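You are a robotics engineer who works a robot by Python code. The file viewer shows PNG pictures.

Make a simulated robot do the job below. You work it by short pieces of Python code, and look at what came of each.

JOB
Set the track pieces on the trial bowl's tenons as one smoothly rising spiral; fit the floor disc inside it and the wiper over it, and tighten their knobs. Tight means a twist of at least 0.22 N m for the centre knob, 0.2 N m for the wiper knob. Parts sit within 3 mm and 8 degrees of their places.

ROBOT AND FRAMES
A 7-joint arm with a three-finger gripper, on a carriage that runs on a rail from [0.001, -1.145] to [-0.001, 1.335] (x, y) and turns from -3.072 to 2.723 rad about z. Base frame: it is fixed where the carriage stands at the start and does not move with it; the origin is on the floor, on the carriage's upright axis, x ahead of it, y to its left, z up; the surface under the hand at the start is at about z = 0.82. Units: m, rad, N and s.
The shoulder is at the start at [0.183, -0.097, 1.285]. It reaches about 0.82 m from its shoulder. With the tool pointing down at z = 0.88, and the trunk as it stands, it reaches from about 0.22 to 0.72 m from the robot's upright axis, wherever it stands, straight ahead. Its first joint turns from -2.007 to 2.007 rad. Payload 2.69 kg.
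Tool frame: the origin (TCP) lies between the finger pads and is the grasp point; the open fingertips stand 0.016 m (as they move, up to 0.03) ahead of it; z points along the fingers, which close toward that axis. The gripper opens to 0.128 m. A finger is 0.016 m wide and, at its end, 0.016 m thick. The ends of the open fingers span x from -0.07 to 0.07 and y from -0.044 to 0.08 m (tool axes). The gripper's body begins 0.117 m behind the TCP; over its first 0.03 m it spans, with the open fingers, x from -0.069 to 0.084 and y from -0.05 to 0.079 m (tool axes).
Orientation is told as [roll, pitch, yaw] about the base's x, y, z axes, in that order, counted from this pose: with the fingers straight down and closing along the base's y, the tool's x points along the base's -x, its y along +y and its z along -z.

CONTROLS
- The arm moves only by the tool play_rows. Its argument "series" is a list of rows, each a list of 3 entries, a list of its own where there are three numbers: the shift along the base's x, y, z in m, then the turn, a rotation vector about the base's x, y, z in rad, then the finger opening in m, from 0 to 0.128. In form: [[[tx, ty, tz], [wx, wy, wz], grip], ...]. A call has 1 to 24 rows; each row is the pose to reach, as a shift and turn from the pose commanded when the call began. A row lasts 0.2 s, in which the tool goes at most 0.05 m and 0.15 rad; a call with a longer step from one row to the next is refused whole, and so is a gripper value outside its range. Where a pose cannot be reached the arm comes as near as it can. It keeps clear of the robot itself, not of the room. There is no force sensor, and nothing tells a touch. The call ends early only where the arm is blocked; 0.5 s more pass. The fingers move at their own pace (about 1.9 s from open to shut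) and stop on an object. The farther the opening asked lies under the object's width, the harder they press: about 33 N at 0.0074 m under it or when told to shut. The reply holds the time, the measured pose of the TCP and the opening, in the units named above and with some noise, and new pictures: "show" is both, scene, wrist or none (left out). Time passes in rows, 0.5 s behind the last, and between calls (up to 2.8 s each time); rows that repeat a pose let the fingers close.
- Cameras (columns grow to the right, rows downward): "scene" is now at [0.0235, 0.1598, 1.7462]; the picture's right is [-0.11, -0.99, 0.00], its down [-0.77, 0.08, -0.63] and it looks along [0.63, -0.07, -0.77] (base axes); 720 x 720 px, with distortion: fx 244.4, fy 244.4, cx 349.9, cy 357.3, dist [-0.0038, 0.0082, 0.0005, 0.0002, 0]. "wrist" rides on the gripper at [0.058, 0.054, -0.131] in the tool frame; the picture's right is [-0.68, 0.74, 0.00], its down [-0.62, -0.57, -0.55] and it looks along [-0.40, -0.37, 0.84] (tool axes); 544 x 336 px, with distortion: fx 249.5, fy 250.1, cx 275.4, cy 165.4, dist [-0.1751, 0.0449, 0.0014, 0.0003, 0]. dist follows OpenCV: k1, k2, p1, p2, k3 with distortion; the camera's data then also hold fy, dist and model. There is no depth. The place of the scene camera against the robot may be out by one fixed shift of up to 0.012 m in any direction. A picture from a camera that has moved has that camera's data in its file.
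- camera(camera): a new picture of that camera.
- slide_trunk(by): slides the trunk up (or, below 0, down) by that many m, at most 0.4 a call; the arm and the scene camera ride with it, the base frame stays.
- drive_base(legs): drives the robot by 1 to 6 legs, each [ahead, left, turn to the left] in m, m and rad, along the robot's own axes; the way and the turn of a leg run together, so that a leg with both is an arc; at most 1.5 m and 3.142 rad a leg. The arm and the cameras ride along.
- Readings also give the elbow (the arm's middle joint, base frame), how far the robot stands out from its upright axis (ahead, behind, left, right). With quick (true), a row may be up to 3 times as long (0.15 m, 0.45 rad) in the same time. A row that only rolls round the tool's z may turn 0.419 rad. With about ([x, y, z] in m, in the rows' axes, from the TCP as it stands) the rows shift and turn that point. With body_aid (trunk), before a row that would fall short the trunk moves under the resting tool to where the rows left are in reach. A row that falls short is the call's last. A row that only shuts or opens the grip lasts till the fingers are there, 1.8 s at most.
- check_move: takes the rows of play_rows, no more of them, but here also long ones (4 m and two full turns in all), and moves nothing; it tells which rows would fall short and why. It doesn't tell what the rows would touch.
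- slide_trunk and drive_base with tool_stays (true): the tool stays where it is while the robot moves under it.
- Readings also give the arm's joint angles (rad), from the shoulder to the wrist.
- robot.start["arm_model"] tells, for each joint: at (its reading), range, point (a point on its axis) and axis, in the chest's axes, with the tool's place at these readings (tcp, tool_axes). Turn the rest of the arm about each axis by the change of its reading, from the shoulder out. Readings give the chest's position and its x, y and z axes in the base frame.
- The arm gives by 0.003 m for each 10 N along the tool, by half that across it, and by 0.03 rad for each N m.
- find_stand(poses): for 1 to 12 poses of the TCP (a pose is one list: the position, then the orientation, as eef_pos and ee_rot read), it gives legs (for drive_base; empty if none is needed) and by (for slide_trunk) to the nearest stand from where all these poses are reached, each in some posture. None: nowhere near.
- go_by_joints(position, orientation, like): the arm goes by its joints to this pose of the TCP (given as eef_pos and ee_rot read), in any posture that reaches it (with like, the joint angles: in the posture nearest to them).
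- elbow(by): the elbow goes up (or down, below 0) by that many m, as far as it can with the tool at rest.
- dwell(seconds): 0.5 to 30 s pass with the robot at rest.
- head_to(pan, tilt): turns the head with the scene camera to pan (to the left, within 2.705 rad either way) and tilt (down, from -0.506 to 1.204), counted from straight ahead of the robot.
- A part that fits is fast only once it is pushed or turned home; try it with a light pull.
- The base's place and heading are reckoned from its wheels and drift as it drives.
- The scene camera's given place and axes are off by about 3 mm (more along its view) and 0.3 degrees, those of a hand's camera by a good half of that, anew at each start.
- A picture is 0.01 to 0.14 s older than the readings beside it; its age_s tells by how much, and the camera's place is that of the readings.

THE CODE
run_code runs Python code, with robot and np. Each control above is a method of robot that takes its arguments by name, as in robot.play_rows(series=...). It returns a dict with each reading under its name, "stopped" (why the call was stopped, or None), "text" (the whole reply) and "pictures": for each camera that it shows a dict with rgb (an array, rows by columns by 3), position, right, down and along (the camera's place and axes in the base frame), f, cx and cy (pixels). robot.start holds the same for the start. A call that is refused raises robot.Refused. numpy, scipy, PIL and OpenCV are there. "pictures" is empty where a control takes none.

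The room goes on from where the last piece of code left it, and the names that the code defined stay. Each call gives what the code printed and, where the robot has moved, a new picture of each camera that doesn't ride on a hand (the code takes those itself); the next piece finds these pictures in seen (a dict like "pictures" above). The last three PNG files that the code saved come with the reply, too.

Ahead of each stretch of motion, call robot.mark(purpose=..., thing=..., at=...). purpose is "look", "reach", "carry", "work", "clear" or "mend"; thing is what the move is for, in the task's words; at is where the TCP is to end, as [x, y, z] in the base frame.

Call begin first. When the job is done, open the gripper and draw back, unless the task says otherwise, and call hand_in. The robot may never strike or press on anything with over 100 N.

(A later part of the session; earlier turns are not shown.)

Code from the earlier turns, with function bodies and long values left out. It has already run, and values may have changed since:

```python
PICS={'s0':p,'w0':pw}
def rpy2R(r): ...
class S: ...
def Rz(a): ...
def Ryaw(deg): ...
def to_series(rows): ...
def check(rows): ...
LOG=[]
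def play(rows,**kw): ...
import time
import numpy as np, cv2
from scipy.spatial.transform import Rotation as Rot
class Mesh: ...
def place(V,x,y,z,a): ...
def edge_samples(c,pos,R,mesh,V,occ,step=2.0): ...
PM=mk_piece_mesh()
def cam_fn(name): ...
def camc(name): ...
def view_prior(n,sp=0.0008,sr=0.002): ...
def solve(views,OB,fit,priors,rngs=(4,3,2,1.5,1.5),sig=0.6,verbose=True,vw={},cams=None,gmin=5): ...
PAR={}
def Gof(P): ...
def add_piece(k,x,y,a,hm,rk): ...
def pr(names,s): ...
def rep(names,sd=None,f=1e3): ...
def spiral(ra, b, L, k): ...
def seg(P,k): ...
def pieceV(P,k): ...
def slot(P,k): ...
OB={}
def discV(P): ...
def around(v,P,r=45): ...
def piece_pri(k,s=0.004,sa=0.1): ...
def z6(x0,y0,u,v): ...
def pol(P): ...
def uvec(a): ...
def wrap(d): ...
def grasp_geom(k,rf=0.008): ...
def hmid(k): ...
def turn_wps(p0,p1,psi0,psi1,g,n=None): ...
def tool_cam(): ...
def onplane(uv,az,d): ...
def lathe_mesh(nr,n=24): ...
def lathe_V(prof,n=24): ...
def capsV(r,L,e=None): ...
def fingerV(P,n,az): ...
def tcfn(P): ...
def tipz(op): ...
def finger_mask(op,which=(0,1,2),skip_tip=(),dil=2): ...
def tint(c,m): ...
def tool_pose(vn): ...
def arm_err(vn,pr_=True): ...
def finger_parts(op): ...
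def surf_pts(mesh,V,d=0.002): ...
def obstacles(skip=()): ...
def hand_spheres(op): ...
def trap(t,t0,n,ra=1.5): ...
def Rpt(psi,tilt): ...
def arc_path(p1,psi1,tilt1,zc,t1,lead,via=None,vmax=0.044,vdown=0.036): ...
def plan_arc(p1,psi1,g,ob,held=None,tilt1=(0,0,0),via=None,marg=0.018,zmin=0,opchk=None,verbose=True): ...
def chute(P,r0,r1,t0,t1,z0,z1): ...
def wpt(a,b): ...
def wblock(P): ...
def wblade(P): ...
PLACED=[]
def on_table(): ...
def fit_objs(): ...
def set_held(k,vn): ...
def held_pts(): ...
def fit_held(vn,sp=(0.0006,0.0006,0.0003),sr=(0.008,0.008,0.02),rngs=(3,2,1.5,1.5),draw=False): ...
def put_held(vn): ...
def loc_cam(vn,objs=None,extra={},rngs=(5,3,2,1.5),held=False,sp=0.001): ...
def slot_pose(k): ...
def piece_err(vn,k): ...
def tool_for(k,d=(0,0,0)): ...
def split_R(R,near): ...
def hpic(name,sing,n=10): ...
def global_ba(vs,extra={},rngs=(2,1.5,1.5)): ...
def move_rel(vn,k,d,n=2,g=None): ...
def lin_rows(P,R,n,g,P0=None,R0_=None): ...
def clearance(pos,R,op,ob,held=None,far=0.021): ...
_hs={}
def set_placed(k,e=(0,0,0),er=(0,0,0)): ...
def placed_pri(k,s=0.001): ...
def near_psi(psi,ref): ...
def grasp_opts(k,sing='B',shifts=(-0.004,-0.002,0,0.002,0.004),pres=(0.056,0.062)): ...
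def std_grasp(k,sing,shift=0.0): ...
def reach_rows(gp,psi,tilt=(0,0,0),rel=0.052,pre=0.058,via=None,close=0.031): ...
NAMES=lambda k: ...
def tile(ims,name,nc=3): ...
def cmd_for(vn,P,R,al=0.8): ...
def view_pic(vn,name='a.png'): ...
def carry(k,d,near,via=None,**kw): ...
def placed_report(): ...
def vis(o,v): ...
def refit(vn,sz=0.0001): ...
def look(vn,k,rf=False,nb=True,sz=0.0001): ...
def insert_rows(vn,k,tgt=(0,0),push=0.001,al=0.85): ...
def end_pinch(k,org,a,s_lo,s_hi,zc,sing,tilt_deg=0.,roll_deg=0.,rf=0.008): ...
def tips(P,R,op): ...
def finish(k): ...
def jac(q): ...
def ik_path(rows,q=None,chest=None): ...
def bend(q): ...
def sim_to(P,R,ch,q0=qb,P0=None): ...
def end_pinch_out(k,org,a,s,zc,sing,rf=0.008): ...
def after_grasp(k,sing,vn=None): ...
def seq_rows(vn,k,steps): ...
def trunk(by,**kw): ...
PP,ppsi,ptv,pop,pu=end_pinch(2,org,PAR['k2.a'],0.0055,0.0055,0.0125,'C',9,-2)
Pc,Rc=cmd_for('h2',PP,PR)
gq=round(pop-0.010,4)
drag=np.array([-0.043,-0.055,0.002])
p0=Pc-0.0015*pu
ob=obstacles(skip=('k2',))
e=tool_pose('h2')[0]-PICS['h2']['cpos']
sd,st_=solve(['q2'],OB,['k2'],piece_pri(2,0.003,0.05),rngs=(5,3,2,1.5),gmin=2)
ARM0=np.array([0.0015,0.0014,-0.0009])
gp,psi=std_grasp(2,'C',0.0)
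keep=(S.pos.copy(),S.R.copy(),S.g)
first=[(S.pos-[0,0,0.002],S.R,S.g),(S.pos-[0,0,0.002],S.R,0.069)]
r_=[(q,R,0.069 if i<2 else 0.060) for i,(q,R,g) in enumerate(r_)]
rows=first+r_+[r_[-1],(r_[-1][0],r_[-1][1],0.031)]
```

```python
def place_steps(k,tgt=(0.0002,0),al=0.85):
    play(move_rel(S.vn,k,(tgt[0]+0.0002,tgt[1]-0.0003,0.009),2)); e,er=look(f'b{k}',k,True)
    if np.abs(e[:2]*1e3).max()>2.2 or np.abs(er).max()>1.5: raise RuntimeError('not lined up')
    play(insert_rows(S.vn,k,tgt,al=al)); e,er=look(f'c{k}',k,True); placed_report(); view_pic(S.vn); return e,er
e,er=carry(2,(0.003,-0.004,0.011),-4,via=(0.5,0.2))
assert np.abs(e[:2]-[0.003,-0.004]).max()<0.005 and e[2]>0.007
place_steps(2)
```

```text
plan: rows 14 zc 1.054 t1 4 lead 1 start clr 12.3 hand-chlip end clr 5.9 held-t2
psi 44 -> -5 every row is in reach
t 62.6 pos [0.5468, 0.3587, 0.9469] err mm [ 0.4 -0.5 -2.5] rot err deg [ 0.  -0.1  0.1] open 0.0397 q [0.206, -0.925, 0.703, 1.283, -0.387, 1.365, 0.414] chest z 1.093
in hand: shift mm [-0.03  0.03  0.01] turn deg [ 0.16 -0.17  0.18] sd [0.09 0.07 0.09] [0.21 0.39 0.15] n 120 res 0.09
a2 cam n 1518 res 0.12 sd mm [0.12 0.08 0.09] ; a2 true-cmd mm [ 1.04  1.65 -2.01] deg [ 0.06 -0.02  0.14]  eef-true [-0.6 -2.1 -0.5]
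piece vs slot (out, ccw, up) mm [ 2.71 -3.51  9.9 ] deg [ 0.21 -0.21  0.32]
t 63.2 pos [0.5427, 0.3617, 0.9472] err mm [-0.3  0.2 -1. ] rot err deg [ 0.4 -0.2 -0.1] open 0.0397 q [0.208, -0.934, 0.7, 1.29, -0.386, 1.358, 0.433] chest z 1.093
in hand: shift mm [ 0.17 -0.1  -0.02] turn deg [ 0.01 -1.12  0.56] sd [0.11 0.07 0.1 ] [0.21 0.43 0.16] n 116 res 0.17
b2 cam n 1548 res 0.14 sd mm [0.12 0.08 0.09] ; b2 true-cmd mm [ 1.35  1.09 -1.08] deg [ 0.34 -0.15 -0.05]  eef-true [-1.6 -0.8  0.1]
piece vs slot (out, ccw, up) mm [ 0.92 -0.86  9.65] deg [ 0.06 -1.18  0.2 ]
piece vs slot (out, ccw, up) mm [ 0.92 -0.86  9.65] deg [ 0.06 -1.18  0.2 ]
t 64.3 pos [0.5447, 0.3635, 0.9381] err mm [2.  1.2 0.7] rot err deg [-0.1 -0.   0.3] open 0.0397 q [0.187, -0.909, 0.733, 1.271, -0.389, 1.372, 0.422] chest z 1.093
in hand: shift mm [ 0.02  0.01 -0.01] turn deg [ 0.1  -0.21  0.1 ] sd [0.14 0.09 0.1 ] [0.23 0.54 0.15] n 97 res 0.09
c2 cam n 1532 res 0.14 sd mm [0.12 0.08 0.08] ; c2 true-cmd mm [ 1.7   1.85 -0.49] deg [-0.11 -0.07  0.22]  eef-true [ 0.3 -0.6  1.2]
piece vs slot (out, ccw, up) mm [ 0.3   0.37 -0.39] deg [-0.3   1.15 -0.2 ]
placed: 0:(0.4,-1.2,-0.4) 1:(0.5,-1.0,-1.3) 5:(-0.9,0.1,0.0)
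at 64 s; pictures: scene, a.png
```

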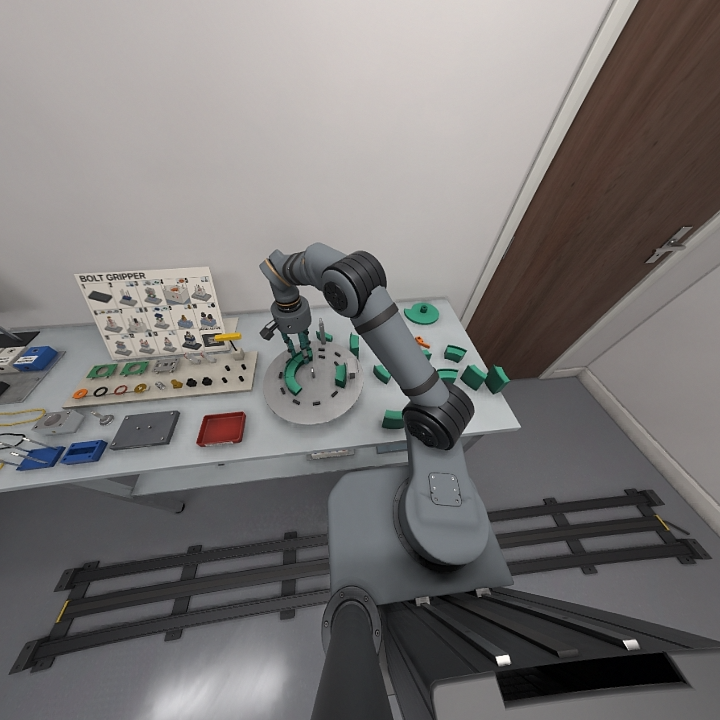

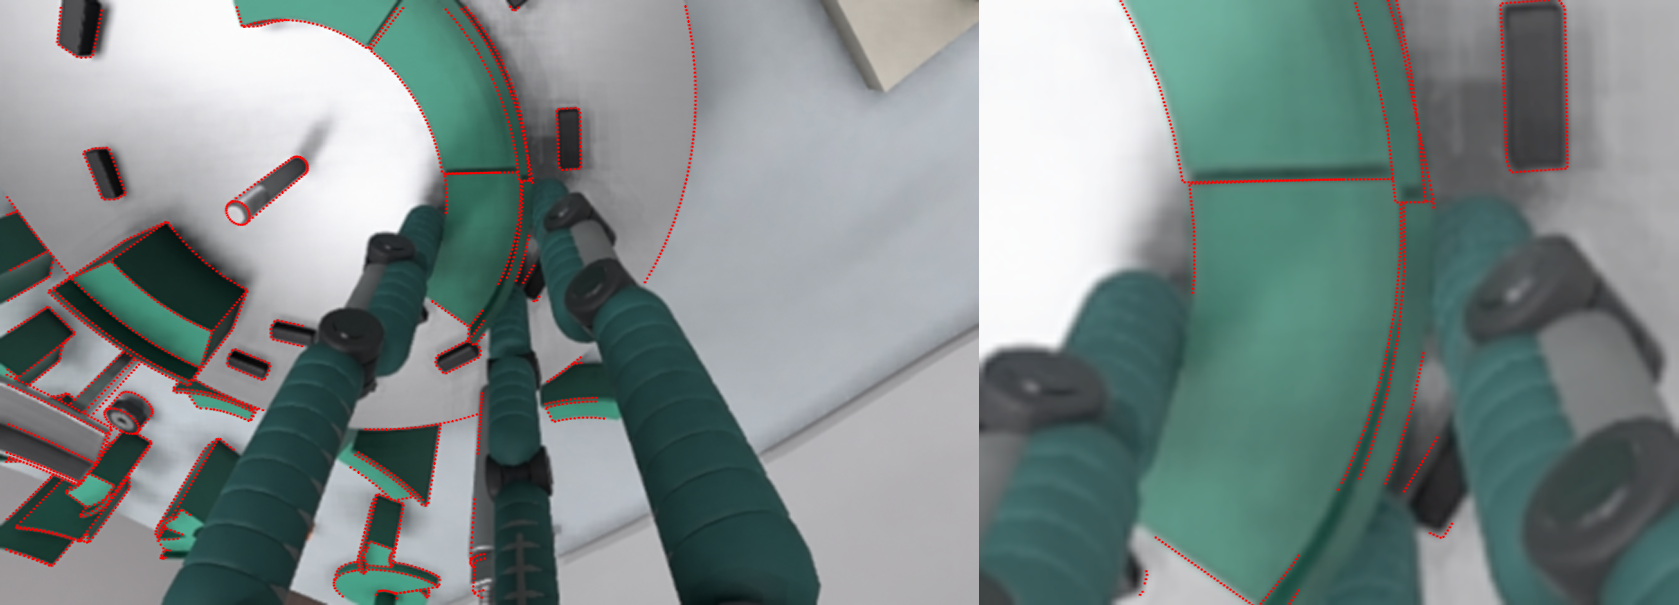

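```python
src=open('vlib2.py').read()
src=src.replace("    sm['w']=np.where(sm['sil'],np.where(near,0.5,1.0),np.where(near,0.0,0.7))\n","""    sm['w']=np.where(sm['sil'],np.where(near,0.5,1.0),np.where(near,0.0,0.7))
    if vn in CTX:
        cu,cd,co=CTX[vn]; m=(co!=on)&(cu>sm['uv'].min(0)-5).all(1)&(cu<sm['uv'].max(0)+5).all(1)
        if m.any():
            dv=sm['uv'][:,None]-cu[m][None]; dn=np.abs((dv*sm['n'][:,None]).sum(2)); dt=np.abs((dv*sm['d'][:,None]).sum(2))
            sm['w']=sm['w']*~((dn<3.6)&(dt<1.6)&(np.abs(sm['d']@cd[m].T)>0.85)).any(1)
""")
src+='''
CTX={}
def make_ctx(vn):
    pos,R=cam_fn(vn)(PAR); VS={o:OB[o]['fn'](PAR) for o in OB if vis(OB[o],vn)}; U=[];D=[];O=[]
    for o,V in VS.items():
        if not(o[0]=='k' and int(o[1:]) in PLACED or o=='held' or (o=='disc' and 'since' in OB[o])): continue
        if (V.mean(0)-pos)@R[2]<0.03: continue
        occ=[W[OB[m]['mesh'].T]+1e-3*(W.mean(0)-pos)/np.linalg.norm(W.mean(0)-pos)*2.5 for m,W in VS.items() if m!=o and m[0] in 'kh' and np.linalg.norm(W.mean(0)-V.mean(0))<0.13]
        sm=edge_samples(PICS[vn],pos,R,OB[o]['mesh'],V,occ,2.0)
        if sm is not None: U.append(sm['uv']);D.append(sm['d']);O+=[o]*len(sm['t'])
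    if U: CTX[vn]=(np.concatenate(U),np.concatenate(D),np.array(O))
'''
open('vlib2.py','w').write(src); exec(src)
def fit_objs(plate=False): return [f'k{k}' for k in range(16) if f'k{k}' in OB]+[f't{i}' for i in range(16) if i not in PLACED]+[o for o in(('plate',) if plate else ())+('disc','hub') if o in OB]
def analyse(vn,k,rf=False,sz=0.0001):
    CTX.pop(vn,None); put_held(vn); solve([vn],OB,fit_objs(True),view_prior(vn,0.001),rngs=(5,3),verbose=False); put_held(vn); make_ctx(vn)
    ex={}
    for j in PLACED: ex.update({f'k{j}.{a}':(PAR[f'k{j}.{a}'],s_) for a,s_ in(('dx',0.0003),('dy',0.0003),('da',0.006))})
    loc_cam(vn,objs=fit_objs(True),held=True,extra=ex,rngs=(2,1.5,1.5)); make_ctx(vn)
    if rf=='check':
        keep=S.Hp.copy(),S.HR.copy(); fit_held(vn,sp=(0.0005,0.0005,0.001),sr=(0.008,0.008,0.01),rngs=(2,1.5,1.5))
        if np.abs([PAR[f'H.{i}'] for i in range(3)]).max()<0.0007: S.Hp,S.HR=keep
        else: print('!! piece moved in the hand')
    elif rf: refit(vn,sz)
    put_held(vn); S.vn=vn; return piece_err(vn,k)
def look(vn,k,rf=False,sz=0.0001): hpic(vn,S.sing); return analyse(vn,k,rf,sz)
for j in(0,1): PAR[f'k{j}.dy']=0; PAR[f'k{j}.da']=0
analyse('a2',2,True); placed_report(); analyse('b2',2,'check'); placed_report(); analyse('c2',2,'check'); placed_report()
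# choose grips
REST=[3,4,6,7,8,9,10,11,12,13,14,15]
def lim(P):
    az=np.degrees(np.arctan2(P[1]-0.1,P[0]-0.06)); d=np.hypot(P[1]-0.1,P[0]-0.06); az+=np.clip((0.6-d)*120,0,35); return az-18-160,az-18+160
def best_seq(rest,psi0,ban={}):
    st_={psi0:(0,[])}
    for k in rest:
        nx={}
        for sing in'ABC':
            if sing in ban.get(k,''): continue
            gp,ps=std_grasp(k,sing); dl=wrap(np.degrees(slot(PAR,k)[3]-PAR[f'k{k}.a'])); l1=lim(gp); l2=lim(slot_pose(k)[0]); D=np.linalg.norm(gp[:2]-slot_pose(k)[0][:2])/0.044*8
            for a in(ps-360,ps,ps+360):
                for b in(a+dl-360,a+dl,a+dl+360):
                    if l1[0]<a<l1[1] and l2[0]<b<l2[1]:
                        c_,path=min((c0+max(abs(a-p0),D)+0.3*abs(a-p0)+max(abs(b-a),D)+0.3*abs(b-a)+(25 if sing=='B' else 0),pa) for p0,(c0,pa) in st_.items()); nx[round(b,1)]=(c_,path+[(k,sing,round(a),round(b))])
        st_=nx
    return min(st_.values())
print(best_seq(REST,S.psi,{4:'B',15:'B'}))
```

```text
a2 cam n 1499 res 0.12 sd mm [0.12 0.08 0.09] ; a2 true-cmd mm [ 1.07  1.65 -2.03] deg [ 0.06 -0.01  0.14]  eef-true [-0.6 -2.1 -0.4]
in hand: shift mm [-0.03  0.04  0.01] turn deg [ 0.17 -0.14  0.19] sd [0.09 0.07 0.09] [0.21 0.39 0.15] n 117 res 0.08
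piece vs slot (out, ccw, up) mm [ 2.71 -3.51  9.88] deg [ 0.22 -0.17  0.32]
placed: 0:(0.4,-0.2,0.2) 1:(0.4,0.3,-0.1) 5:(-0.9,0.1,0.1)
b2 cam n 1504 res 0.13 sd mm [0.12 0.08 0.09] ; b2 true-cmd mm [ 1.36  1.09 -1.1 ] deg [ 0.34 -0.14 -0.05]  eef-true [-1.7 -0.8  0.1]
in hand: shift mm [-0.02  0.09  0.16] turn deg [ 0.13 -0.06  0.1 ] sd [0.1  0.2  0.34] [0.32 0.36 0.15] n 96 res 0.1
piece vs slot (out, ccw, up) mm [ 0.55 -0.69  9.67] deg [ 0.22 -0.19 -0.18]
placed: 0:(0.3,-0.3,0.3) 1:(0.4,0.4,-0.1) 5:(-0.9,0.2,0.0)
c2 cam n 1486 res 0.13 sd mm [0.11 0.08 0.08] ; c2 true-cmd mm [ 1.73  1.83 -0.47] deg [-0.11 -0.06  0.21]  eef-true [ 0.3 -0.6  1.1]
in hand: shift mm [ 0.03 -0.05 -0.11] turn deg [-0.04  0.02 -0.04] sd [0.14 0.35 0.46] [0.42 0.39 0.15] n 70 res 0.1
piece vs slot (out, ccw, up) mm [ 0.25  0.39 -0.35] deg [-0.22  1.24 -0.12]
placed: 0:(0.3,-0.4,0.2) 1:(0.5,0.5,-0.2) 5:(-0.9,0.2,0.0)
(np.float64(3237.8267141642896), [(3, 'C', 109, -47), (4, 'A', -145, 32), (6, 'A', 57, -46), (7, 'A', 49, -83), (8, 'B', 59, 2), (9, 'B', 23, -33), (10, 'C', -41, 53), (11, 'C', 142, 21), (12, 'C', 91, -11), (13, 'C', 63, -42), (14, 'A', -90, 48), (15, 'C', 52, -102)])
at 64 s; pictures: none, as the robot has not moved
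```

```python
def place_steps(k,tgt=(0.0002,0),al=0.85):
    play(move_rel(S.vn,k,(tgt[0]+0.0002,tgt[1]-0.0003,0.009),2)); e,er=look(f'b{k}',k,'check')
    if np.abs(e[:2]*1e3).max()>2.2 or np.abs(er).max()>1.5: raise RuntimeError('not lined up')
    play(insert_rows(S.vn,k,tgt,al=al)); e,er=look(f'c{k}',k,'check'); placed_report(); view_pic(S.vn); return e,er
def plan_pick(k,sing,near,shift=0.0,via=None,rel=0.050,pre=0.058):
    gp,psi=std_grasp(k,sing,shift); psi=near_psi(psi,near)
    rows=reach_rows(gp,psi,rel=rel,pre=pre,via=via); rows=rows[:-1]+[rows[-2]]+rows[-1:]
    ck=check(rows); print('psi',round(S.psi),'->',round(psi),len(rows),ck['text']); S.plan=(k,sing,gp,psi,rows,'every row' in ck['text'])
def do_pick():
    k,sing,gp,psi,rows,ok=S.plan; assert ok
    robot.mark(purpose='reach',thing=NAMES(k),at=[float(x) for x in gp])
    play(rows); S.psi=psi; after_grasp(k,sing); assert 0.037<S.last['opening']<0.044
finish(2); grasp_opts(3,'C',shifts=(-0.002,0,0.002),pres=(0.058,))
plan_pick(3,'C',109,via=(0.625,0.375)); print(np.array([list(r[0])+[r[2]] for r in S.plan[4]]).round(3).T)
```

```text
piece vs slot (out, ccw, up) mm [ 0.25  0.39 -0.35] deg [-0.22  1.24 -0.12]
C shift -0.002 psi 111 -> -46 pick [(21.0, 'plate')] place [(5.4, 'k2'), (5.9, 'k2')]
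C shift 0 psi 109 -> -47 pick [(21.0, 'plate')] place [(4.4, 't13'), (4.4, 't14')]
C shift 0.002 psi 108 -> -48 pick [(21.0, 'plate')] place [(3.4, 't13'), (2.9, 't14')]
plan: rows 21 zc 1.012 t1 1 lead 4 start clr 1.5 hand-t11 end clr 5.9 hand-k3
psi -5 -> 109 24 would fall short: row 12, 13, 14, 15, 16, 17 (row 12: the arm is stretched; short by 0.008 m and 0.07 rad; another posture of the arm reaches the last pose; with body_aid the robot looks for a place from which the rows are in reach)
[[0.543 0.543 0.546 0.557 0.569 0.582 0.595 0.609 0.621 0.633 0.644 0.654 0.662 0.67  0.677 0.683 0.688 0.69  0.69  0.69  0.69  0.69  0.69  0.69 ]
 [0.362 0.362 0.364 0.37  0.376 0.379 0.381 0.38  0.377 0.37  0.363 0.353 0.343 0.332 0.32  0.309 0.298 0.295 0.295 0.295 0.295 0.295 0.295 0.295]
 [0.937 0.953 0.992 1.012 1.012 1.012 1.012 1.012 1.012 1.012 1.012 1.012 1.012 1.012 1.012 1.012 0.999 0.968 0.933 0.898 0.869 0.86  0.86  0.86 ]
 [0.05  0.05  0.058 0.058 0.058 0.058 0.058 0.058 0.058 0.058 0.058 0.058 0.058 0.058 0.058 0.058 0.058 0.058 0.058 0.058 0.058 0.058 0.058 0.031]]
at 64 s; pictures: scene
```

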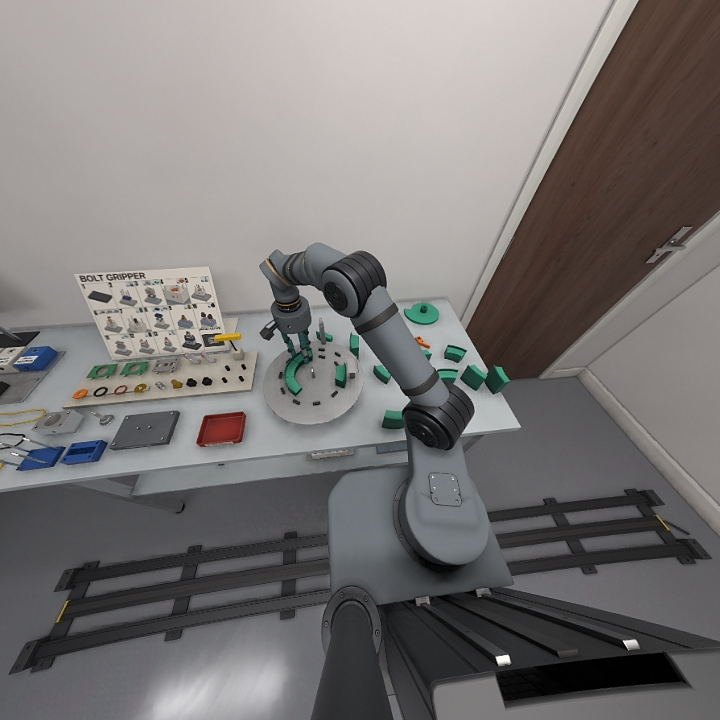

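```python
from scipy.interpolate import PchipInterpolator
def spline_rows(keys,psi1,t0,t1,g,tilt1=(0,0,0)):
    """keys: [(row, xyz)], yaw turns between rows t0 and t1"""
    ts=np.r_[0,[k[0] for k in keys]]; Ps=np.array([S.pos]+[k[1] for k in keys],float); f=PchipInterpolator(ts,Ps); n=int(ts[-1])
    tilt0=Rot.from_matrix(S.R@Ryaw(S.psi).T).as_rotvec(); tilt1=np.array(tilt1,float); t=np.arange(1,n+1); x=trap(t,t0,t1-t0,1.0)
    return [(f(ti),Rpt(S.psi+(psi1-S.psi)*xi,tilt0+(tilt1-tilt0)*xi),g) for ti,xi in zip(t,x)]
def audit(rows,op=None,held=None,skip=()):
    ob=obstacles(skip); prev=(S.pos,S.R); out=[];ms=0;mr=0
    for q,R,g in rows:
        rv=Rot.from_matrix(R@prev[1].T).as_rotvec(); ms=max(ms,np.linalg.norm(q-prev[0])); mr=max(mr,np.linalg.norm(rv))
        x=min(clearance(prev[0]+(q-prev[0])*f+ARM0,Rot.from_rotvec(rv*f).as_matrix()@prev[1],op or g,ob,held) for f in(0.33,0.66,1)); out.append(f'{x[0]*1e3:.0f}{str(x[1])[4:] if x[0]<0.02 else ""}'); prev=(q,R)
    ck=check(rows)['text']; print(' '.join(out),'| step',round(ms,3),round(mr,3),'|',len(rows),ck); return 'every row' in ck
gp,psi=std_grasp(3,'C',-0.001); g_=gp-ARM0
r_=spline_rows([(2,S.pos+[0,0,0.036]),(4,[0.562,0.372,0.982]),(8,[0.615,0.378,0.972]),(12,[0.668,0.345,0.935]),(16,[g_[0],g_[1],0.912]),(17,[g_[0],g_[1],0.893]),(18,[g_[0],g_[1],0.870]),(19,g_)],psi,1.2,16.3,0.058)
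r_[0]=(r_[0][0],r_[0][1],0.05)
rows=[(S.pos.copy(),S.R.copy(),0.05)]+r_+[r_[-1],(r_[-1][0],r_[-1][1],0.031)]
ok=audit(rows[:-1]); S.plan=(3,'C',gp,psi,rows,ok)
```

```text
2-t11 3-k2 8-k2 19-k2 21 18-k2 17-k2 20-k2 21 21 21 15-plate 10-plate 10-plate 14-plate 16-post 19-post 10-k3 6-k3 6-k3 6-k3 | step 0.023 0.143 | 21 every row is in reach
at 64 s; pictures: scene
```

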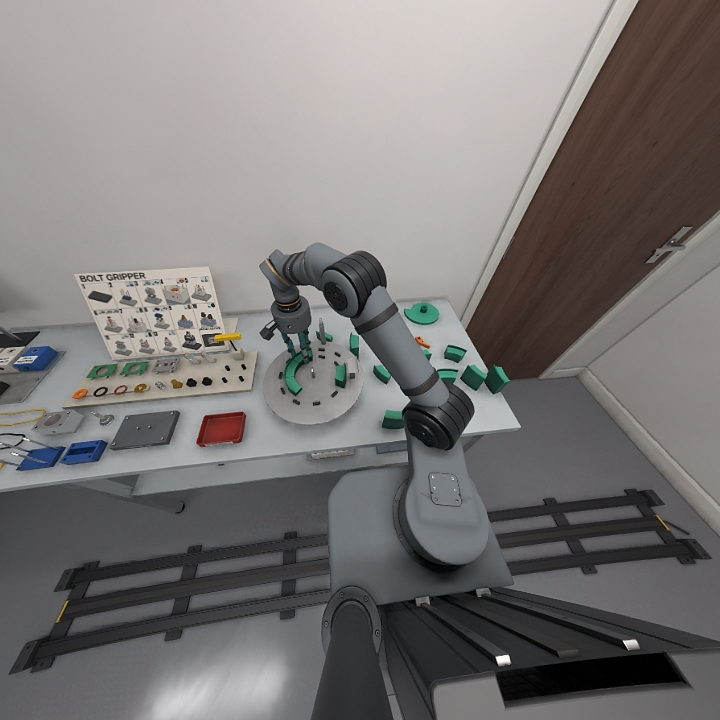

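```python
_hand0=hand_spheres
def hand_spheres(op):
    s=_hand0(op); s[-1]=(0.060,0.056,-0.141,0.030); return s
_hs.clear()
def clearance(pos,R,op,ob,held=None,far=0.021):
    key=round(op,4)
    if key not in _hs: _hs[key]=hand_spheres(op)
    s=_hs[key]; W=s[:,:3]@R.T+pos; d,i=ob[0].query(W[:-1],distance_upper_bound=far+0.012); d2,i2=ob[0].query(W[-1:],distance_upper_bound=far+0.031)
    d=np.r_[d,d2]-s[:,3]; i=np.r_[i,i2]; j=d.argmin()
    res=[(float(min(d[j],far)),('cams-' if j==len(s)-1 else 'hand-')+(ob[1][i[j]] if np.isfinite(d[j]) else ''))]
    if held is not None:
        d,i=ob[0].query(held@R.T+pos,distance_upper_bound=far); j=d.argmin(); res.append((float(min(d[j],far)),'held-'+(ob[1][i[j]] if np.isfinite(d[j]) else '')))
    return min(res)
r_=spline_rows([(2,S.pos+[0,0,0.036]),(4,[0.562,0.372,0.984]),(8,[0.615,0.376,0.976]),(12,[0.668,0.338,0.948]),(16,[g_[0],g_[1],0.922]),(17,[g_[0],g_[1],0.897]),(18,[g_[0],g_[1],0.871]),(19,g_)],psi,1.2,16.3,0.058)
r_[0]=(r_[0][0],r_[0][1],0.05)
rows=[(S.pos.copy(),S.R.copy(),0.05)]+r_+[r_[-1],(r_[-1][0],r_[-1][1],0.031)]
ok=audit(rows[:-1]); S.plan=(3,'C',gp,psi,rows,ok)
```

```text
2-t11 3-k2 8-k2 19-k2 21 21 19-k2 21 20-post 19-post 19-post 21 20 19-plate 15-post 16-post 19-post 13-k3 6-k3 6-k3 6-k3 | step 0.026 0.143 | 21 every row is in reach
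at 64 s; pictures: scene
```

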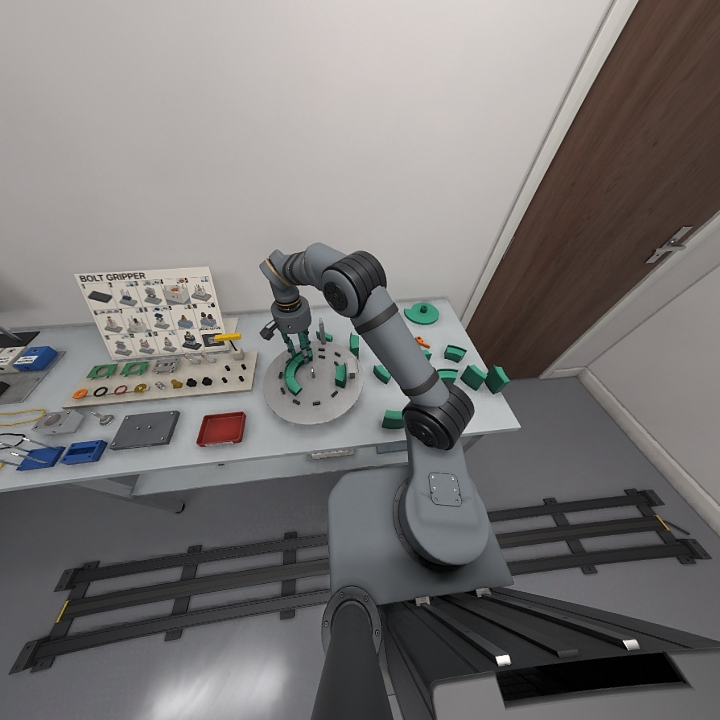

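```python
do_pick()
P,R=tool_for(3,(0.003,-0.004,0.011)); psi,tilt=split_R(R,-47); h_=P-ARM0; print(h_,psi)
r_=spline_rows([(2,S.pos+[0.002,0,0.045]),(4,[0.688,0.312,0.942]),(8,[0.655,0.355,0.972]),(12,[0.60,0.372,0.99]),(16,[0.548,0.335,0.995]),(20,[h_[0],h_[1]+0.001,0.988]),(22,h_+[0,0,0.011]),(23,h_)],psi,0.5,20.6,S.g,tilt)
ok=audit(r_,S.last['opening'],held_pts())
```

```text
t 70.0 pos [0.6899, 0.2953, 0.8603] err mm [0.9 1.4 0.5] rot err deg [ 0.1  0.1 -0.1] open 0.0399 q [-0.003, -0.384, 1.161, 0.716, -0.438, 1.508, -1.969] chest z 1.0947
g3 cam n 98 res 0.17 sd mm [0.37 0.27 0.37] ; g3 true-cmd mm [1.91 2.49 0.17] deg [-0.01  0.29 -0.16]  eef-true [-1.  -1.1  0.3]
piece moved [-0.3   0.46] 0.14 sd [0.05 0.05 2.37] [113.     0.12  83.71 104.8 ]
[0.548  0.295  0.9506] -46.54655049050157
21 21 21 21 21 21 21 21 21 21 21 21 21 21 21 21 19-neck 20-neck 18-k2 16-k2 7-k2 6-k2 5-t3 | step 0.024 0.143 | 23 every row is in reach
at 70 s; pictures: scene, a.png
```

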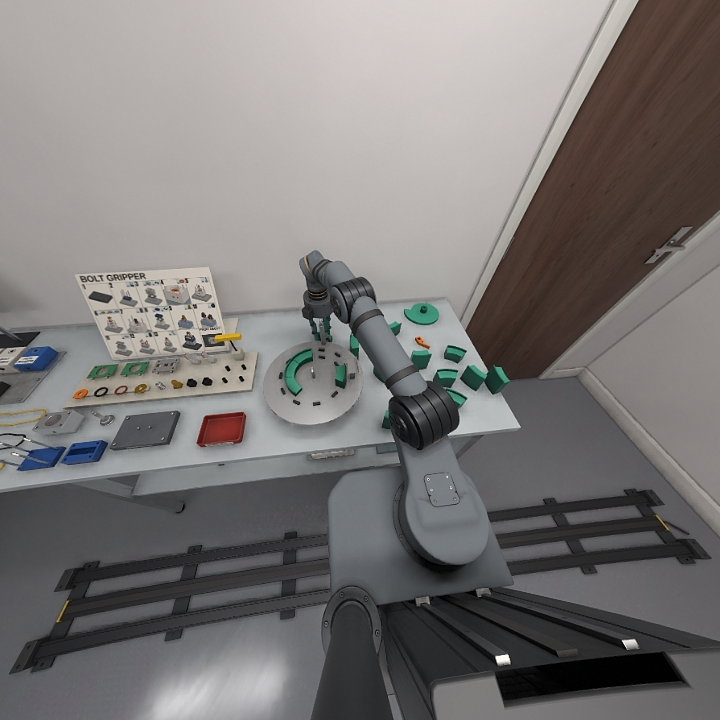

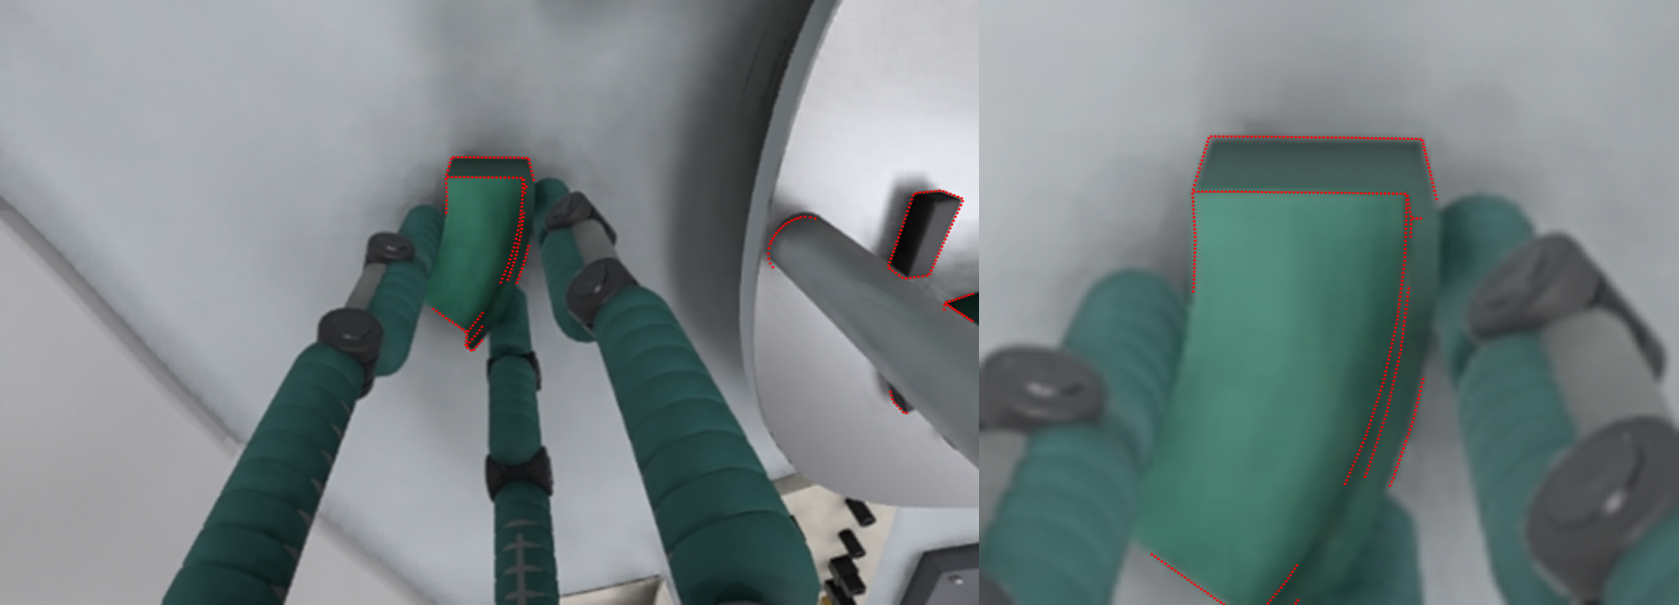

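```python
assert ok
robot.mark(purpose='carry',thing=NAMES(3),at=[float(x) for x in tool_for(3)[0]])
play(r_); S.psi=psi; e,er=look('a3',3,True,sz=0.0005)
assert np.abs(e[:2]-[0.003,-0.004]).max()<0.005 and e[2]>0.007
place_steps(3,tgt=(0.0002,0.0002))
```

```text
t 75.1 pos [0.5476, 0.2983, 0.9518] err mm [-0.4  3.3  1.2] rot err deg [0.  0.  0.1] open 0.0399 q [0.36, -0.995, 0.632, 1.41, -0.361, 1.29, 1.082] chest z 1.0948
a3 cam n 1140 res 0.11 sd mm [0.16 0.11 0.11] ; a3 true-cmd mm [1.36 3.62 0.22] deg [0.07 0.01 0.24]  eef-true [-1.8 -0.3  1. ]
in hand: shift mm [ 0.08 -0.02 -0.15] turn deg [ 0.15 -0.51  0.34] sd [0.1  0.16 0.26] [0.26 0.39 0.14] n 97 res 0.06
piece vs slot (out, ccw, up) mm [ 2.29 -1.93 11.98] deg [ 0.22 -0.48  0.57]
t 75.9 pos [0.548, 0.2986, 0.9482] err mm [0.8 0.9 0.4] rot err deg [ 0.1 -0.1 -0.1] open 0.0399 q [0.358, -0.988, 0.642, 1.405, -0.354, 1.29, 1.091] chest z 1.0947
b3 cam n 1115 res 0.11 sd mm [0.16 0.11 0.11] ; b3 true-cmd mm [ 2.11  1.54 -0.26] deg [ 0.18 -0.04  0.02]  eef-true [-1.3 -0.7  0.7]
in hand: shift mm [ 0.01 -0.01 -0.03] turn deg [ 0.06 -0.05  0.  ] sd [0.09 0.18 0.31] [0.31 0.32 0.13] n 96 res 0.09
piece vs slot (out, ccw, up) mm [ 1.64 -1.28  8.75] deg [ 0.11 -0.   -0.22]
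piece vs slot (out, ccw, up) mm [ 1.64 -1.28  8.75] deg [ 0.11 -0.   -0.22]
t 77.0 pos [0.5451, 0.3008, 0.939] err mm [-1.4  1.1  0.9] rot err deg [ 0.1 -0.2 -0.1] open 0.0399 q [0.363, -1.004, 0.656, 1.421, -0.344, 1.253, 1.112] chest z 1.0948
c3 cam n 1135 res 0.12 sd mm [0.14 0.1  0.1 ] ; c3 true-cmd mm [1.46 1.92 0.09] deg [ 0.23 -0.34 -0.12]  eef-true [-2.9 -0.9  0.8]
in hand: shift mm [-0.02  0.09  0.12] turn deg [ 0.04  0.22 -0.07] sd [0.14 0.36 0.46] [0.43 0.39 0.15] n 68 res 0.09
piece vs slot (out, ccw, up) mm [-0.27  0.5  -0.59] deg [ 0.16 -0.27 -0.14]
placed: 0:(0.3,-0.4,0.3) 1:(0.4,0.4,-0.1) 5:(-0.9,0.5,-0.0) 2:(0.5,0.5,-0.2)
at 77 s; pictures: scene, a.png
```

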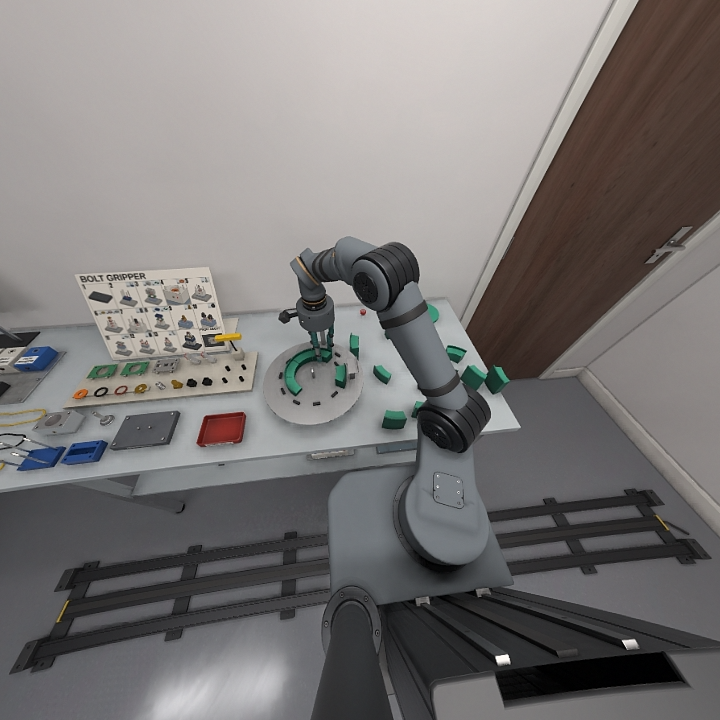

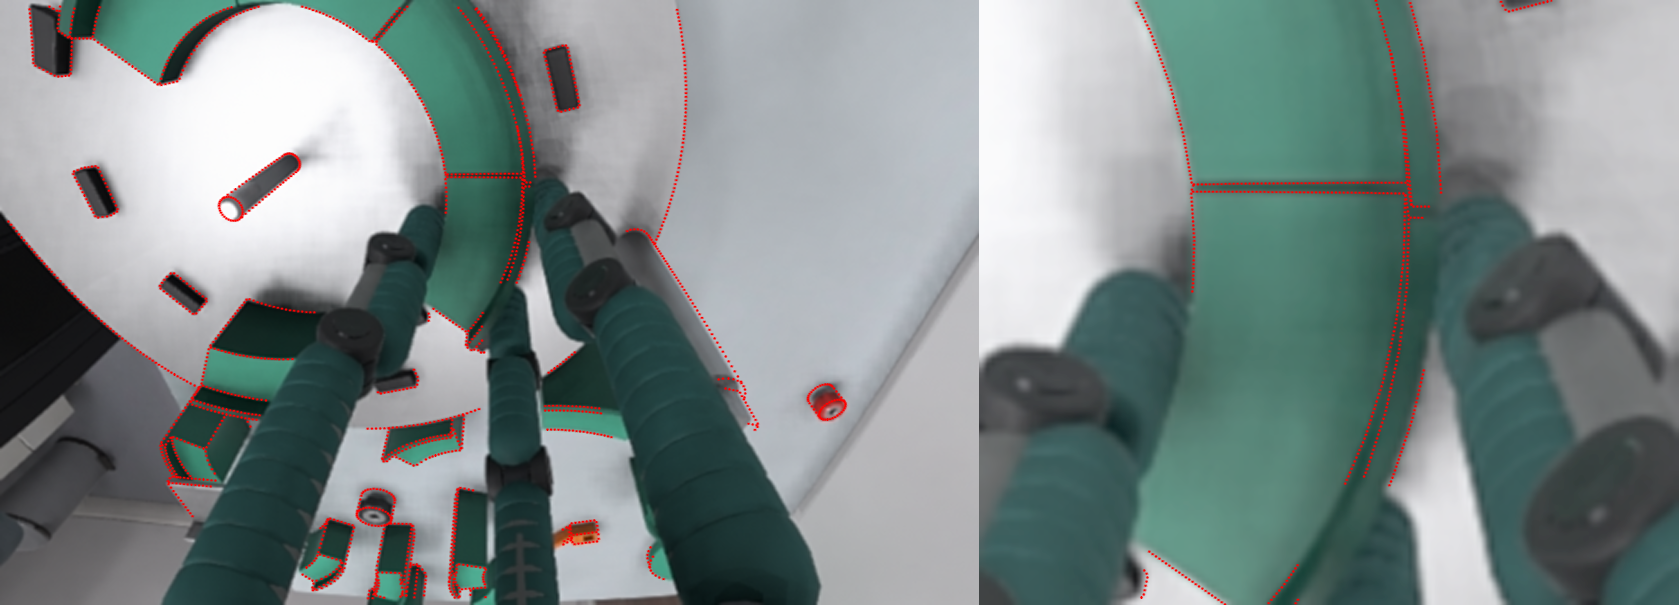

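```python
finish(3)
CEN=np.pad(np.ones((140,130),bool),((62,134),(210,204)))
PAR['pdz']=0.
def set_placed(k,e=(0,0,0),er=(0,0,0)):
    n=f'k{k}'; PAR.update({n+'.dx':e[0],n+'.dy':e[1],n+'.dz':0.,n+'.da':np.radians(er[2])}); PLACED.append(k); OB.pop('held',None)
    OB[n]=dict(mesh=PM,fn=placed_fn(k),since=len(PICS))
def placed_fn(k):
    n=f'k{k}'; return lambda P: place(place(pieceV(P,k),P[n+'.dx'],P[n+'.dy'],P[n+'.dz']+P['pdz'],P[n+'.da']),*slot(P,k))
for j in PLACED: OB[f'k{j}']['fn']=placed_fn(j)
def big_ba(vs,extra={}):
    Pq={}
    Pq.update(pr(['T.l','T.w','T.h','B.x','B.y','B.z','B.R','S.ra','S.p','S.L','pdz'],0.002)); Pq.update(pr(['S.a0'],0.1)); Pq['zt']=(PAR['zt'],0.0001); Pq['bias']=(0,0.2)
    Pq.update(pr(['G.w','G.lh','G.rise','G.h0','G.gap','G.lt','D.x','D.y','D.r','D.h','D.hr','D.hh'],0.001)); Pq.update(pr(['D.a'],0.1))
    for k in on_table(): Pq.update(piece_pri(k))
    for k in PLACED: Pq.update({f'k{k}.{a}':(PAR[f'k{k}.{a}'],s_) for a,s_ in(('dx',0.0007),('dy',0.0007),('da',0.01))})
    for v in vs:
        Pq.update(view_prior(v))
        if v[0] in 'abcgqp' and not PICS[v].get('cen'): PICS[v]['mask']=PICS[v]['mask']|CEN; PICS[v]['cen']=True
    Pq.update(extra)
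    sd,_=solve(vs,OB,fit_objs(False),Pq,rngs=(2,1.5,1.5)); rep([k for k in Pq if k[0] in 'GTBzSDbp' and k[1]!='2' and not k[1].isdigit()],sd); placed_report(); return sd
t0=time.time(); sd=big_ba(['w2','v1','v2','v3','v4','h0','g0','a0b','g1','a1','g5','a5','b5','h2','g2','a2','b2','a3','b3']); print(time.time()-t0)
print([ (j,np.round([sd[f'k{j}.{a}']*1e3 for a in('dx','dy')],2)) for j in PLACED])
for v in('b5','b2','b3','g2'): arm_err(v)
```

```text
piece vs slot (out, ccw, up) mm [-0.27  0.5  -0.59] deg [ 0.16 -0.27 -0.14]
w2 n 508 med res 0.11 | v1 n 900 med res 0.11 | v2 n 1212 med res 0.1 | v3 n 1074 med res 0.11 | v4 n 992 med res 0.12 | h0 n 826 med res 0.09 | g0 n 624 med res 0.08 | a0b n 422 med res 0.1 | g1 n 1107 med res 0.09 | a1 n 421 med res 0.11 | g5 n 706 med res 0.08 | a5 n 856 med res 0.09 | b5 n 989 med res 0.09 | h2 n 930 med res 0.08 | g2 n 1079 med res 0.09 | a2 n 1215 med res 0.11 | b2 n 1198 med res 0.11 | a3 n 911 med res 0.11 | b3 n 867 med res 0.11 | 
T.l=21.41±0.06  T.w=7.61±0.05  T.h=5.93±0.07  B.x=465.89±0.20  B.y=331.42±0.20  B.z=898.14±0.11  B.R=155.18±2.00  S.ra=68.09±0.10  S.p=31.02±0.07  S.L=60.06±0.04  pdz=-0.52±0.07  S.a0=2442.81±3.20  zt=819.43±0.09  bias=-164.80±8.48  G.w=29.58±0.03  G.lh=8.95±0.03  G.rise=4.21±0.00  G.h0=12.00±0.06  G.gap=1.28±0.04  G.lt=3.51±0.02  D.x=807.73±0.29  D.y=-141.27±0.30  D.r=52.07±0.09  D.h=11.93±0.11  D.hr=13.85±0.11  D.hh=33.59±0.20  D.a=1227.30±4.10
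placed: 0:(0.4,-0.1,0.2) 1:(0.3,0.4,-0.1) 5:(-0.4,0.0,0.0) 2:(0.4,0.5,-0.0) 3:(-0.3,0.5,-0.1)
11.33955192565918
[(0, array([0.1 , 0.22])), (1, array([0.11, 0.24])), (5, array([0.06, 0.06])), (2, array([0.1 , 0.25])), (3, array([0.7, 0.7]))]
b5 true-cmd mm [ 1.33  0.65 -0.89] deg [-0.04  0.15 -0.21]  eef-true [-0.1 -0.   0.2]
b2 true-cmd mm [ 1.02  1.22 -0.95] deg [ 0.33 -0.17 -0.02]  eef-true [-1.3 -1.  -0.1]
b3 true-cmd mm [ 1.87  1.6  -0.15] deg [ 0.16 -0.05  0.04]  eef-true [-1.1 -0.7  0.6]
g2 true-cmd mm [ 1.71  1.56 -1.34] deg [-0.   -0.19 -0.15]  eef-true [-1.8 -1.2  0.9]
at 77 s; pictures: none, as the robot has not moved
```

```python
def slot_pose(k):
    x,y,z,a=slot(PAR,k); return np.array([x,y,z+PAR['pdz']]),Rz(a)
ARM0=np.array([0.0013,0.0013,-0.0007])
def cmd_for(vn,P,R,al=0.6):
    Pt,Rt=tool_pose(vn); c=PICS[vn]; e=Pt-c['cpos']; return P-(ARM0+al*(e-ARM0)),R@Rt.T@c['cR']
grasp_opts(4,'A',shifts=(-0.005,-0.003,0),pres=(0.058,)); grasp_opts(4,'C',shifts=(-0.003,),pres=(0.058,))
plan_pick(4,'A',-145,shift=-0.003); print(np.array([list(r[0])+[r[2]] for r in S.plan[4]]).round(3).T)
```

```text
A shift -0.005 psi -142 -> 35 pick [(21.0, '')] place [(2.9, 'k3'), (3.0, 't15')]
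A shift -0.003 psi -143 -> 34 pick [(21.0, '')] place [(4.0, 't14'), (3.0, 't15')]
A shift 0 psi -145 -> 32 pick [(21.0, '')] place [(4.0, 't14'), (3.0, 't15')]
C shift -0.003 psi 97 -> -86 pick [(21.0, '')] place [(4.0, 't14'), (3.0, 't15')]
plan: rows 17 zc 1.028 t1 1 lead 2 start clr 2.9 hand-t14 end clr 5.5 hand-k4
psi -47 -> -143 20 every row is in reach
[[0.546 0.546 0.545 0.541 0.536 0.531 0.526 0.522 0.517 0.512 0.507 0.503 0.498 0.493 0.489 0.488 0.488 0.488 0.488 0.488]
 [0.3   0.3   0.295 0.281 0.265 0.249 0.233 0.217 0.201 0.186 0.17  0.154 0.138 0.122 0.108 0.104 0.104 0.104 0.104 0.104]
 [0.938 0.954 0.991 1.023 1.028 1.028 1.028 1.028 1.028 1.028 1.028 1.024 1.002 0.968 0.933 0.898 0.871 0.862 0.862 0.862]
 [0.05  0.05  0.058 0.058 0.058 0.058 0.058 0.058 0.058 0.058 0.058 0.058 0.058 0.058 0.058 0.058 0.058 0.058 0.058 0.031]]
at 77 s; pictures: scene
```

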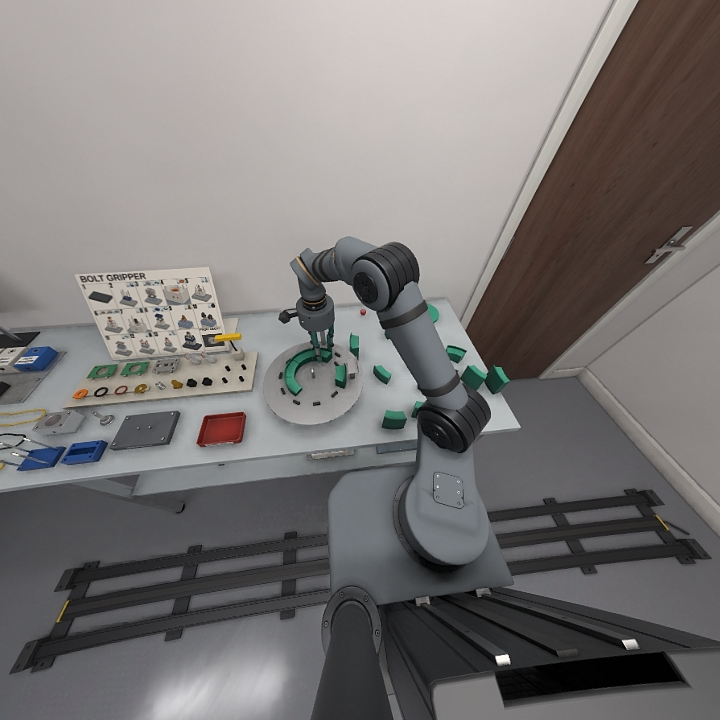

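```python
def play(rows,**kw):
    n=len(rows); cuts=[0,n] if n<=24 else [0,min(24,n-4),n]
    for a,b in zip(cuts[:-1],cuts[1:]):
        rr=rows[a:b]; r=robot.play_rows(series=to_series(rr),**kw); S.last=r
        S.pos,S.R,S.g=np.array(rr[-1][0]),rr[-1][1].copy(),rr[-1][2]
        LOG.append((r['time_s'],S.pos.copy(),np.array(r['eef_pos']),r['opening'],r['stopped']))
        if r['stopped']:
            print('STOPPED',r['text']); raise RuntimeError('stopped')
    e=np.array(r['eef_pos'])-S.pos; er=Rot.from_matrix(rpy2R(r['ee_rot'])@S.R.T).as_rotvec()
    print('t',r['time_s'],'pos',r['eef_pos'],'err',np.round(e*1e3,1),np.round(np.degrees(er),1),'open',r['opening'],'q',np.round(r['joint angles'],2),'chest',r['chest position'][2])
    return r
do_pick()
e,er=carry(4,(0.008,0.0003,0.011),34,via=(0.52,0.18)); placed_report(); view_pic('a4','b.png')
```

```text
t 82.1 pos [0.4877, 0.1065, 0.8616] err [0.2 2.6 0.1] [-0.1 -0.1 -0.2] open 0.0409 q [ 0.78 -1.13  0.56  2.02 -0.17  0.65  2.69] chest 1.0949
g4 cam n 1102 res 0.14 sd mm [0.04 0.07 0.04] ; g4 true-cmd mm [ 1.19  2.62 -1.39] deg [-0.01 -0.14 -0.26]  eef-true [-1.   0.   1.5]
piece moved [-0.22  1.19] -0.43 sd [0.05 0.05 2.86] [149.     0.14  99.8  124.7 ]
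plan: rows 26 zc 1.025 t1 0 lead 2 start clr 21.0 hand- end clr 2.5 held-k5
psi -143 -> 34 every row is in reach
t 88.1 pos [0.5155, 0.2463, 0.9522] err [0.7 1.6 2.2] [ 0.2 -0.1 -0.2] open 0.0409 q [ 0.53 -1.13  0.52  1.61 -0.32  1.18 -0.31] chest 1.0945
a4 cam n 1192 res 0.1 sd mm [0.17 0.13 0.11] ; a4 true-cmd mm [2.99 2.21 0.83] deg [ 0.17 -0.06 -0.18]  eef-true [-2.3 -0.6  1.3]
in hand: shift mm [-0.02 -0.05 -0.04] turn deg [0.08 0.11 0.31] sd [0.06 0.09 0.09] [0.23 0.2  0.17] n 127 res 0.1
piece vs slot (out, ccw, up) mm [ 7.86  2.3  12.49] deg [0.2  0.23 0.13]
placed: 0:(0.4,-0.1,0.2) 1:(0.5,0.5,-0.2) 5:(-0.5,-0.0,-0.1) 2:(0.3,0.6,-0.2) 3:(-0.4,0.4,-0.0)
at 88 s; pictures: scene, a.png, b.png
```

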